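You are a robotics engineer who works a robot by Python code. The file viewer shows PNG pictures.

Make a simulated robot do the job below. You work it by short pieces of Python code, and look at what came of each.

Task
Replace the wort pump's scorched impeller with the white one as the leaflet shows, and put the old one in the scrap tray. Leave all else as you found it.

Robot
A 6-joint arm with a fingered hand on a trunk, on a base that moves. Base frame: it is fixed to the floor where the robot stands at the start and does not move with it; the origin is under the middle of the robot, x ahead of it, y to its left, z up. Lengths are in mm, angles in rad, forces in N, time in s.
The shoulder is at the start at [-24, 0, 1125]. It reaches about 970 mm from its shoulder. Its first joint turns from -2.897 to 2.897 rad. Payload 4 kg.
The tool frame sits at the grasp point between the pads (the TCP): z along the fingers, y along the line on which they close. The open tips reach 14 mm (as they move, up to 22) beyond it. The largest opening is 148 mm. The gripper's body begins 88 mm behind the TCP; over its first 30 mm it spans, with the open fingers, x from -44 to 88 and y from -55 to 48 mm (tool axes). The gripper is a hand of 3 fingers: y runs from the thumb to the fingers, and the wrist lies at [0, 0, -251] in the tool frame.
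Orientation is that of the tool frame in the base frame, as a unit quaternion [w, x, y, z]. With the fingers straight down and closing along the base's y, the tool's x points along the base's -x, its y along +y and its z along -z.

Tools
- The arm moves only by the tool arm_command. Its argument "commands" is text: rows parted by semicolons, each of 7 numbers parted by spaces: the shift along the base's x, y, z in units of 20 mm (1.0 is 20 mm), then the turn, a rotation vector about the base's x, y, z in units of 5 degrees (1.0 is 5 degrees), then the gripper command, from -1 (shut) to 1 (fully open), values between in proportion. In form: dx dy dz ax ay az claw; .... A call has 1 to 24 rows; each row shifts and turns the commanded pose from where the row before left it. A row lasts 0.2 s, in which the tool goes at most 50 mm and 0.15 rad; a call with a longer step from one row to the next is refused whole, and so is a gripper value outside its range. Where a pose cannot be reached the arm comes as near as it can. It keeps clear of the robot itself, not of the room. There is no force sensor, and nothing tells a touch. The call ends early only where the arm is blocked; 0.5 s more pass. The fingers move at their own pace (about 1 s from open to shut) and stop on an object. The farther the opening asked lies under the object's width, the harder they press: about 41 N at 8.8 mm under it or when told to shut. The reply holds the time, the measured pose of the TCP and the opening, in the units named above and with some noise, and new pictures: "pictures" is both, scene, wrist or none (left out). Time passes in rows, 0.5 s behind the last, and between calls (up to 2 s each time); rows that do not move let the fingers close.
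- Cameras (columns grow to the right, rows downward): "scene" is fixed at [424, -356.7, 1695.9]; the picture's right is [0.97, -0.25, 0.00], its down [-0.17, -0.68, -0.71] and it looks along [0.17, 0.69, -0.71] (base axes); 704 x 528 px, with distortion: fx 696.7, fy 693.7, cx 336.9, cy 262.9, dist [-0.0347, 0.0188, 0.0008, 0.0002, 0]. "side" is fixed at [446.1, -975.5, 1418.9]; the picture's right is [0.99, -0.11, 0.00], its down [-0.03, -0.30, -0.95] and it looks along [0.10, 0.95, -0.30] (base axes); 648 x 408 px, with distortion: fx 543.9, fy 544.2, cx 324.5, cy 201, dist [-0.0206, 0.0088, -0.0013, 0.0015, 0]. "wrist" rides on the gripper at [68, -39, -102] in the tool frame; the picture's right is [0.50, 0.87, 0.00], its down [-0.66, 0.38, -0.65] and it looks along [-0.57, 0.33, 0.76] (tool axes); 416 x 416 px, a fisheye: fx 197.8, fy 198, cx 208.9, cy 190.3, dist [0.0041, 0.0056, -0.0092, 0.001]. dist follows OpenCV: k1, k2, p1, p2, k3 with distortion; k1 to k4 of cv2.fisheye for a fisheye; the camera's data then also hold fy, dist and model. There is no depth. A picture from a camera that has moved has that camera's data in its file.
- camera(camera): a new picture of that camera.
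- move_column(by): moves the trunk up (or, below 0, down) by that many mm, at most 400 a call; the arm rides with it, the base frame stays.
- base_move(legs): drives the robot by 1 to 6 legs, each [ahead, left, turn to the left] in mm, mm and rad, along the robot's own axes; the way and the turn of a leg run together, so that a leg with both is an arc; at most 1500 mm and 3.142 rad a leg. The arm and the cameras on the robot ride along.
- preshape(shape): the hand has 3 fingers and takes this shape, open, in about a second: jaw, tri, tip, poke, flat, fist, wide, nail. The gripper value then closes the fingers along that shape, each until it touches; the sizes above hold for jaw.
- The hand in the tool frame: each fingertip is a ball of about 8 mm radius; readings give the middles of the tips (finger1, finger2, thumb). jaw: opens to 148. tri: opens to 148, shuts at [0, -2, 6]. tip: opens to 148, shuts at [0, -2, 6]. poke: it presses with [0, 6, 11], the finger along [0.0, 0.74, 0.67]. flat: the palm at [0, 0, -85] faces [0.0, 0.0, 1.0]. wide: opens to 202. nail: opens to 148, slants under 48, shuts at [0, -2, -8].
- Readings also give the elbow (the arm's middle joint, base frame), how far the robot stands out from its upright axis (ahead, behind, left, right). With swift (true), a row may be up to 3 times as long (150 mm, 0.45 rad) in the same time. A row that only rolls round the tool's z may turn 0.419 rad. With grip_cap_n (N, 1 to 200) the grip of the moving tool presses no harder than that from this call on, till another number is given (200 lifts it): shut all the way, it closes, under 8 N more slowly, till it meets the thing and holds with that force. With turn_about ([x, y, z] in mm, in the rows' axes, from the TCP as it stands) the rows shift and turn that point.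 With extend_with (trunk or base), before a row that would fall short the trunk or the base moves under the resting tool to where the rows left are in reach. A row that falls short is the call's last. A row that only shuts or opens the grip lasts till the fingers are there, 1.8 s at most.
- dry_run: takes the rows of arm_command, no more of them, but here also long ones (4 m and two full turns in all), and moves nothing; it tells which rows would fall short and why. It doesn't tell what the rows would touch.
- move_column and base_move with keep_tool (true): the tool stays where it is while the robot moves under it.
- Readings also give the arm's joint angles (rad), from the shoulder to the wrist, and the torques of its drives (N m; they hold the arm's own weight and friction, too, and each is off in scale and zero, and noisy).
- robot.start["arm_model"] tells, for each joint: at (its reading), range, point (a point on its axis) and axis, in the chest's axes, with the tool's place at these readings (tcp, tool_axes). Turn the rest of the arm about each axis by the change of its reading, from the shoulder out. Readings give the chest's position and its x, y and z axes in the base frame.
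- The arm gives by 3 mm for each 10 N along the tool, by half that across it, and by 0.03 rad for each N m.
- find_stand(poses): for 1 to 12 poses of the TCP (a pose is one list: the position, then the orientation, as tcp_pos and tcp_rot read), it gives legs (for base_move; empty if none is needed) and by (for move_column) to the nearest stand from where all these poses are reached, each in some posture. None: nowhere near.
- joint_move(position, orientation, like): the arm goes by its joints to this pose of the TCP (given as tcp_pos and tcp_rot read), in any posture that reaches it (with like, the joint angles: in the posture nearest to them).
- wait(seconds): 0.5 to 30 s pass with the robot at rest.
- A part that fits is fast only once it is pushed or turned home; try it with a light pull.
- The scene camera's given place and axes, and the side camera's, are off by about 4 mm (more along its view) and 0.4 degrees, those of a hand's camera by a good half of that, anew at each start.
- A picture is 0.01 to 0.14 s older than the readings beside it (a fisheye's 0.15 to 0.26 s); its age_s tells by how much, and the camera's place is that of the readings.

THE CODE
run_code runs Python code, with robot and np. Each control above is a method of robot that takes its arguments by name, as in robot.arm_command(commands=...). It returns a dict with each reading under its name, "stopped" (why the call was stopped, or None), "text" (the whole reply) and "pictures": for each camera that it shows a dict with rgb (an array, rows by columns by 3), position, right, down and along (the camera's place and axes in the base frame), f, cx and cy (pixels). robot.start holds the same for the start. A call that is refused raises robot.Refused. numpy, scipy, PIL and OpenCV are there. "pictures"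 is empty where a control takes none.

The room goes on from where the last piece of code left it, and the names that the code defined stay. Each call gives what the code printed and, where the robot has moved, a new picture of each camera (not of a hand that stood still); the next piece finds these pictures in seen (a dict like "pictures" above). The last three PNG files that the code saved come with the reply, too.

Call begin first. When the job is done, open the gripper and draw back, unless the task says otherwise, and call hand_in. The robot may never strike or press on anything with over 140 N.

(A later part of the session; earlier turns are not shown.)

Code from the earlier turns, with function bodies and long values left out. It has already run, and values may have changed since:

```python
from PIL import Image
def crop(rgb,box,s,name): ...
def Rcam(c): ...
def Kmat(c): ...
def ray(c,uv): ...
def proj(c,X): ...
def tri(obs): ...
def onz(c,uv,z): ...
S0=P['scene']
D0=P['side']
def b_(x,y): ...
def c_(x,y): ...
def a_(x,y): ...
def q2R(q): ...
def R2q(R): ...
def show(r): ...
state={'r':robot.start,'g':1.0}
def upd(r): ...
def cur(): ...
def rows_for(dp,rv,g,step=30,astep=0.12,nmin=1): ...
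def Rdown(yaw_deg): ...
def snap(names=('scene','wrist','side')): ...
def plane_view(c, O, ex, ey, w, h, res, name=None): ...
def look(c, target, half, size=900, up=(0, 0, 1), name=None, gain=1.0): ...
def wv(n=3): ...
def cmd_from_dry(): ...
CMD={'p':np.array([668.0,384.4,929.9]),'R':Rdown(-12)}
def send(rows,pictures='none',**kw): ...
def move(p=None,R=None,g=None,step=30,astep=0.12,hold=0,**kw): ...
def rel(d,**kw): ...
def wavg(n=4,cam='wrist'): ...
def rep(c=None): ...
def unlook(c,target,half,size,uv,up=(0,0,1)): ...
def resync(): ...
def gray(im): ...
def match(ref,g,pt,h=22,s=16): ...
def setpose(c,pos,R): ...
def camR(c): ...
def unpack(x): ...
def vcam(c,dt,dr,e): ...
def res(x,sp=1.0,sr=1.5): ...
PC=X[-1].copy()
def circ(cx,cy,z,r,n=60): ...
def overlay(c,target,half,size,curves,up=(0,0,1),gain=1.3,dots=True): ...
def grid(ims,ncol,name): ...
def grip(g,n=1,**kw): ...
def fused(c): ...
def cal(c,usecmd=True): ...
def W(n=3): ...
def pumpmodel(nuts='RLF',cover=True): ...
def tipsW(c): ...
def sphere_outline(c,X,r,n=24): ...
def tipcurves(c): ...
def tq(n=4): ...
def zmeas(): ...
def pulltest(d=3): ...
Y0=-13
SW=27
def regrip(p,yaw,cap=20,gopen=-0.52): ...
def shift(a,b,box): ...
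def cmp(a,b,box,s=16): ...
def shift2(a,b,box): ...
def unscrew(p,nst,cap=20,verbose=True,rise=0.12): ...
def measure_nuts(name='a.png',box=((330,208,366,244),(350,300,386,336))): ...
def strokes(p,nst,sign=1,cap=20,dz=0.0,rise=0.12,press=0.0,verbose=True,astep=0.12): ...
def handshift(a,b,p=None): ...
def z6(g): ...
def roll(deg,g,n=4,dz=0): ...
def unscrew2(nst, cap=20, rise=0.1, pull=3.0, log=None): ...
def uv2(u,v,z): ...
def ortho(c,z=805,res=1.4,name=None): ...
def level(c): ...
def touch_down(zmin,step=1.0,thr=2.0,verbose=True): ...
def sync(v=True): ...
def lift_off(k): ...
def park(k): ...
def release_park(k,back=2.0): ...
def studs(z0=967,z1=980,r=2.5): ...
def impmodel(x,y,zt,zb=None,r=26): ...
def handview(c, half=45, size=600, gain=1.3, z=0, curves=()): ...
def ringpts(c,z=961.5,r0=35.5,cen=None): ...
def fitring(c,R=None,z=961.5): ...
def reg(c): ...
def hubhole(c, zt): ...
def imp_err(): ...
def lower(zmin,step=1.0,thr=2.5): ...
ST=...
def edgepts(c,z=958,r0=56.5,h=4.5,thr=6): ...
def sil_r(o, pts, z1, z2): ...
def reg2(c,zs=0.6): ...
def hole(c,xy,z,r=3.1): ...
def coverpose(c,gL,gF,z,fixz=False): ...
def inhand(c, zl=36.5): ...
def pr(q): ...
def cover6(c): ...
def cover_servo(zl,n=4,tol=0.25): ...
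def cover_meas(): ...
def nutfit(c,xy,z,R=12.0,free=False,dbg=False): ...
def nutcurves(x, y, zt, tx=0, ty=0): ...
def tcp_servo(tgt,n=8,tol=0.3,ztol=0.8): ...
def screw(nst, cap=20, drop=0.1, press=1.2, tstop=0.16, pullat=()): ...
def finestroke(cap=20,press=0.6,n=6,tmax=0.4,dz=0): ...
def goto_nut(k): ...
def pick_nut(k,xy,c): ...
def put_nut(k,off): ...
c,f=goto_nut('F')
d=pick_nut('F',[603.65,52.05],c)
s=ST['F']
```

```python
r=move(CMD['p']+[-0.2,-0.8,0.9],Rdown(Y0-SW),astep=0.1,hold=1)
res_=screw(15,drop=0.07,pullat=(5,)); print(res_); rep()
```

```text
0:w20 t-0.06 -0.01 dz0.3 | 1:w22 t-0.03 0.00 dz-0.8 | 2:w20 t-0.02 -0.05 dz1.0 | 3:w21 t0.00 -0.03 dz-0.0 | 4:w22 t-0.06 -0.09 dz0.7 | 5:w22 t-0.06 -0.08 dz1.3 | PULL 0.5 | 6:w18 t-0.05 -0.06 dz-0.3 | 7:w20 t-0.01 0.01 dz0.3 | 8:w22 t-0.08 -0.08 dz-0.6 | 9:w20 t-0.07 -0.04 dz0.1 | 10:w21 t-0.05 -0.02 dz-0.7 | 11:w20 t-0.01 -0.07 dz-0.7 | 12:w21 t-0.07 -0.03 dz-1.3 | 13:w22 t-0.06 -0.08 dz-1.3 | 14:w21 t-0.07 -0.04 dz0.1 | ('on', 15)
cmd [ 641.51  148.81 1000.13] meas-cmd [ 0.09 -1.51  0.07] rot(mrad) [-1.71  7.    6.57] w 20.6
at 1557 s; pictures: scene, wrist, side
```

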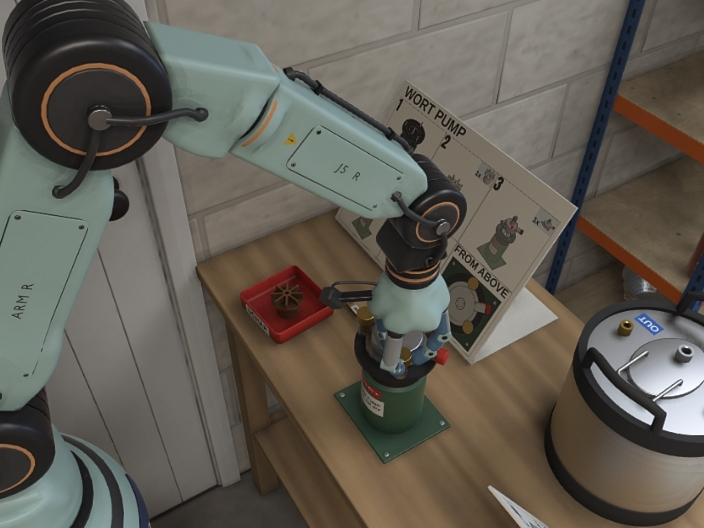

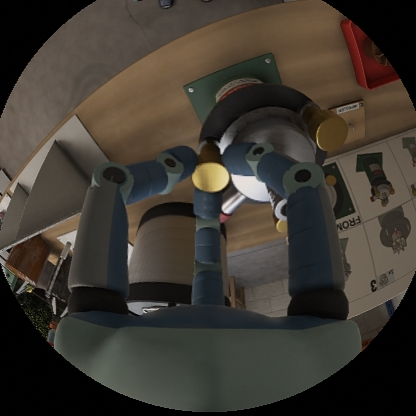

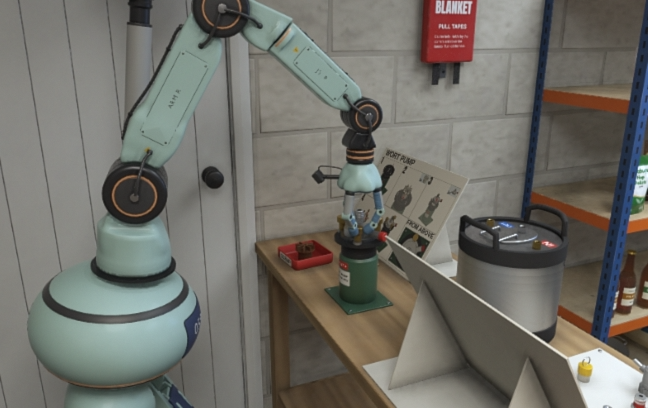

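```python
res_=screw(17,drop=0.04); print(res_); rep()
if res_[0].startswith('tight'):
    T=finestroke(20,tmax=0.27)
    rel([0,0,0.6]); grip(-0.45,1); move([*s,1050],step=12); move([610,230,1110],Rdown(-13),hold=1); sync()
    sd,sc=measure_nuts(box=((340,212,376,248),(384,342,420,378)))
```

```text
0:w22 t-0.05 -0.02 dz-1.6 | 1:w22 t-0.05 -0.05 dz-0.3 | 2:w22 t-0.06 0.00 dz-0.7 | 3:w22 t-0.09 -0.05 dz0.0 | 4:w21 t-0.07 -0.05 dz-0.9 | 5:w20 t-0.05 -0.04 dz-0.2 | 6:w20 t-0.03 -0.04 dz0.5 | 7:w22 t-0.03 -0.05 dz0.9 | 8:w22 t0.00 -0.05 dz-0.2 | 9:w21 t-0.05 -0.07 dz-1.2 | 10:w19 t-0.08 -0.02 dz1.0 | 11:w18 t-0.03 0.00 dz0.9 | 12:w21 t0.03 0.14 dz-0.5 | ('tight', 13)
cmd [641.51 148.81 999.61] meas-cmd [ 0.09 -2.01 -0.51] rot(mrad) [-3.07  3.25  4.69] w 21.0
cap 20 T [0.11, 0.17, 0.2, 0.19, 0.26, 0.26] 20.4 [[15.9, 8.0, 5.8], [-14.2, 7.9, 5.2], [0.5, -17.0, 5.0]]
sync: cmd [ 610.  230. 1110.] dry [ 610.32  229.62 1110.19] fused [ 609.26  231.75 1108.75] rot [2.33 3.31 7.42]
L side [0.06, 0.24, 1.0] -> -0.59 mm scene [0.09, 0.05, 0.61] -> -0.10 mm
R side [-0.05, 0.05, 1.0] -> -0.12 mm scene [-0.04, -0.01, 1.0] -> 0.02 mm
F side [-0.03, 0.01, 0.99] -> -0.02 mm scene [-0.14, 0.04, 1.0] -> -0.08 mm
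at 1654 s; pictures: scene, wrist, side, a.png
```

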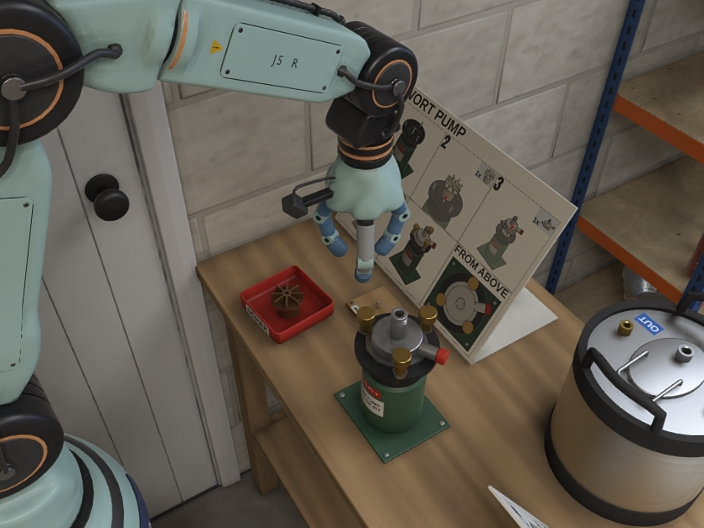

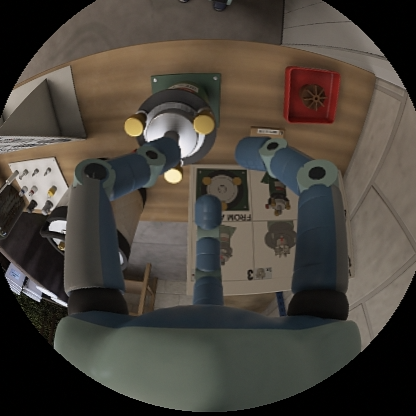

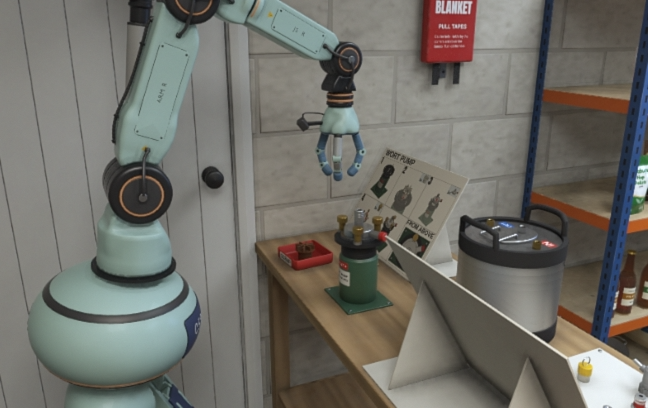

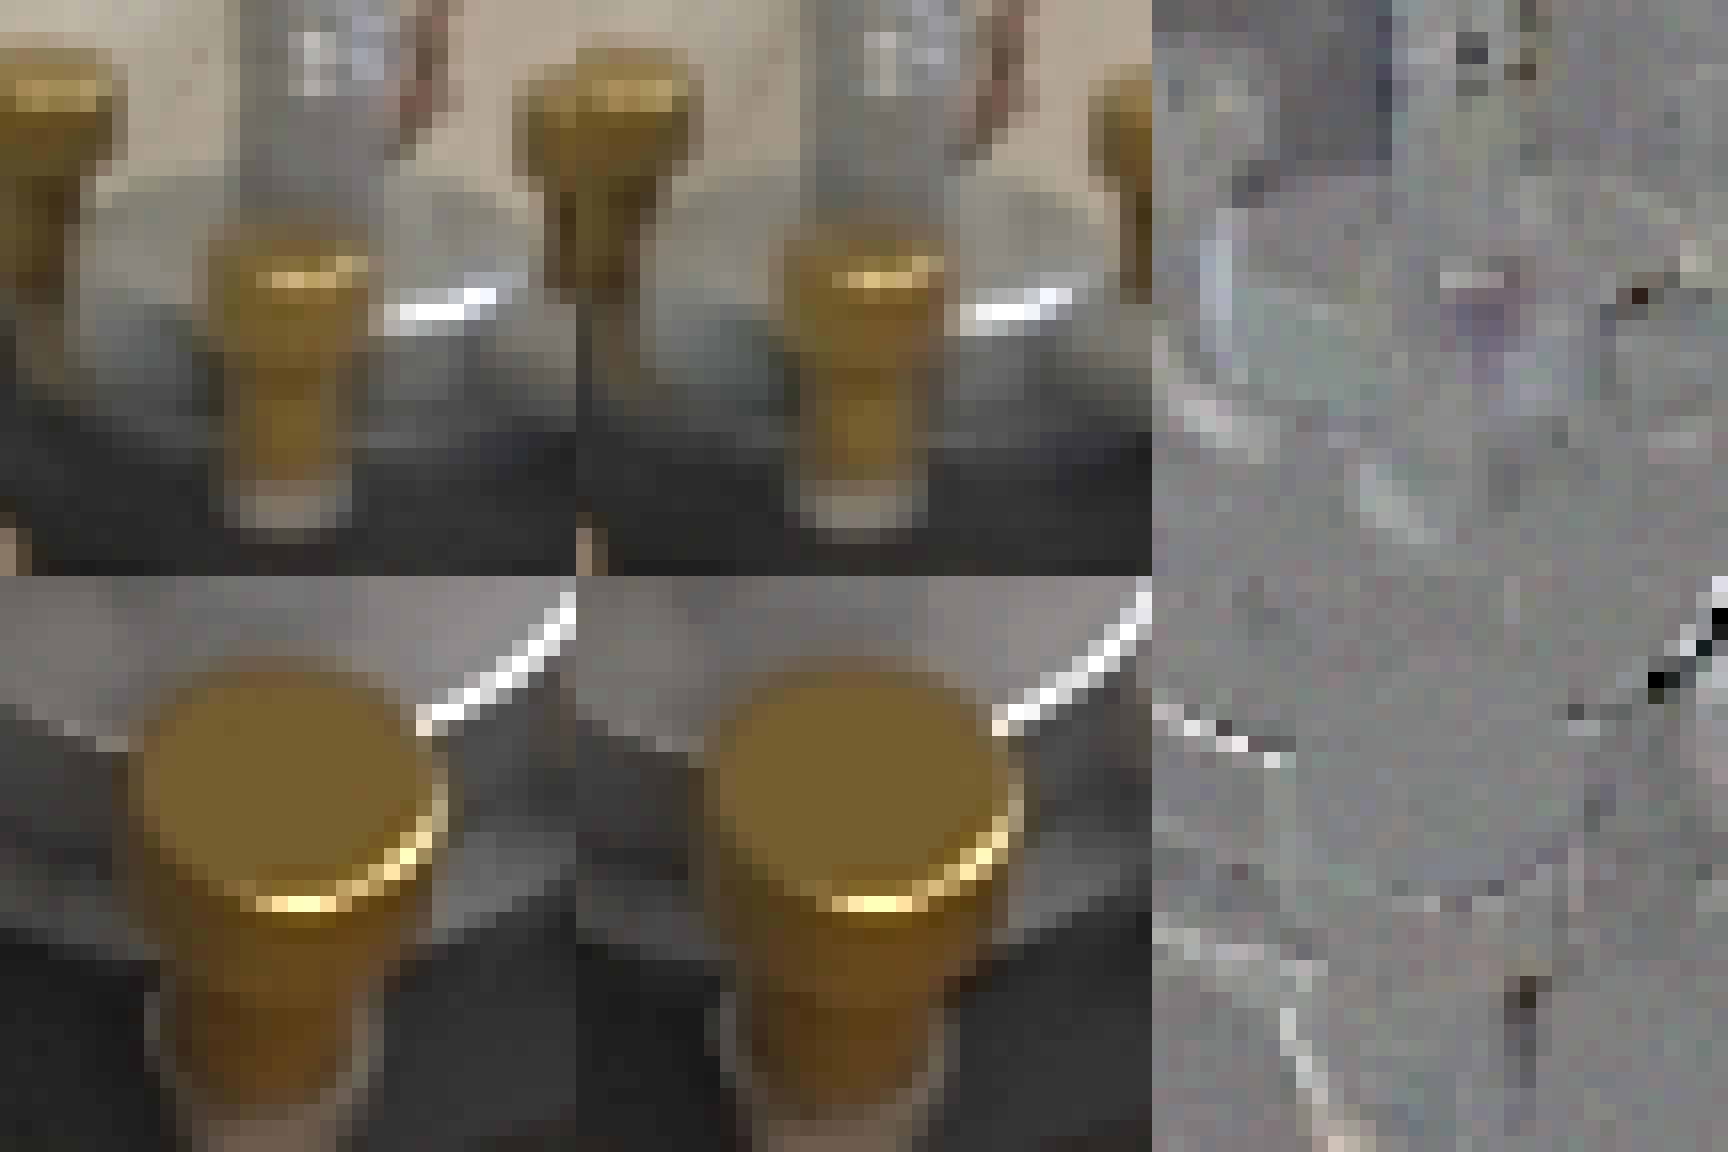

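```python
move([720,215,1110],Rdown(-13),g=1.0,hold=3); c=W(3)
look(c,[PC[0],PC[1],985],85,700,up=(0.955,0.297,0),gain=1.2,name='b.png')
move([600,150,1170],step=25); move([520,20,1190],Rdown(0),step=25,hold=1)
upd(robot.base_move(legs=[[-180,-70,0]])); show(state['r'])
sc=wavg(3,'scene'); sd=wavg(3,'side')
def dif(a,b): 
    A=a.astype(float); B=b.astype(float); B*=np.median(A,(0,1))/np.median(B,(0,1)); return np.clip(np.abs(A-B)*4,0,255).astype(np.uint8)
im=np.zeros((528,704+648,3),np.uint8); im[:,:704]=dif(S0['rgb'],sc['rgb']); im[:408,704:]=dif(D0['rgb'],sd['rgb']); Image.fromarray(im).save('a.png')
```

```text
pos [338.3, -48.9, 1191.9] rot [0.001, 0.003, 1.0, -0.001] w 147.4 stop None t 1661.2
 q [0.199, -0.244, 0.0, 1.965, 0.023, 1.288, -1.775] tau [0.3, -7.22, -0.31, -6.9, 0.07, 0.04, -0.11]
at 1661 s; pictures: scene, wrist, side, b.png, a.png
```

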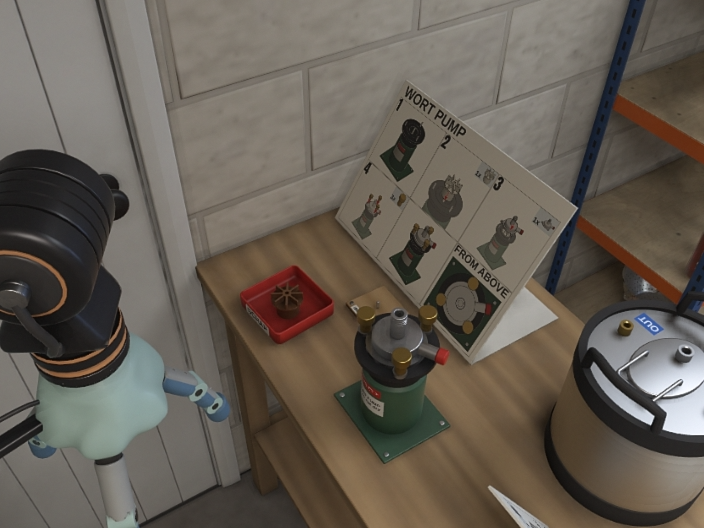

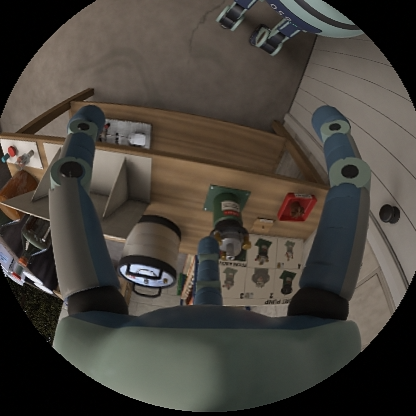

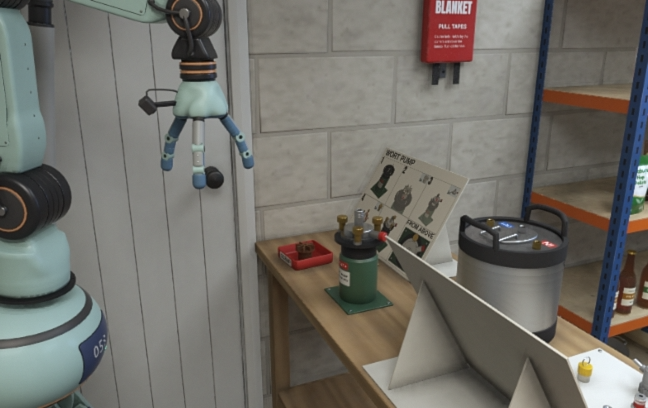

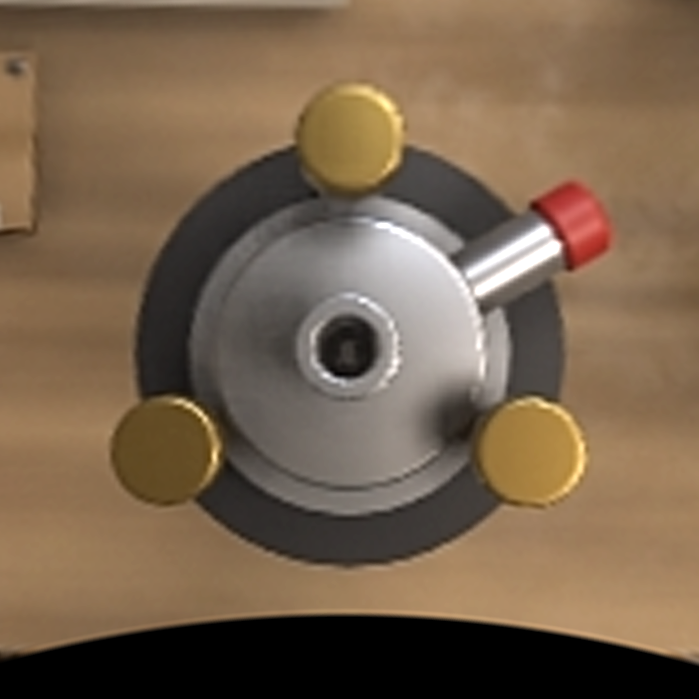

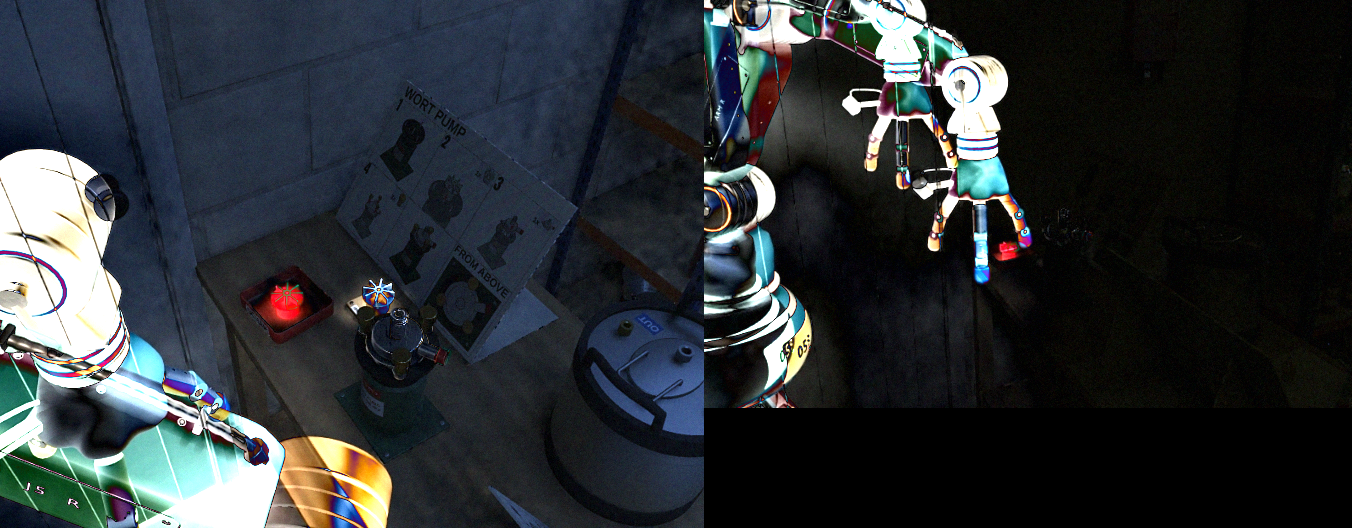

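Request:
hand_in()

```text
Handed in.
```

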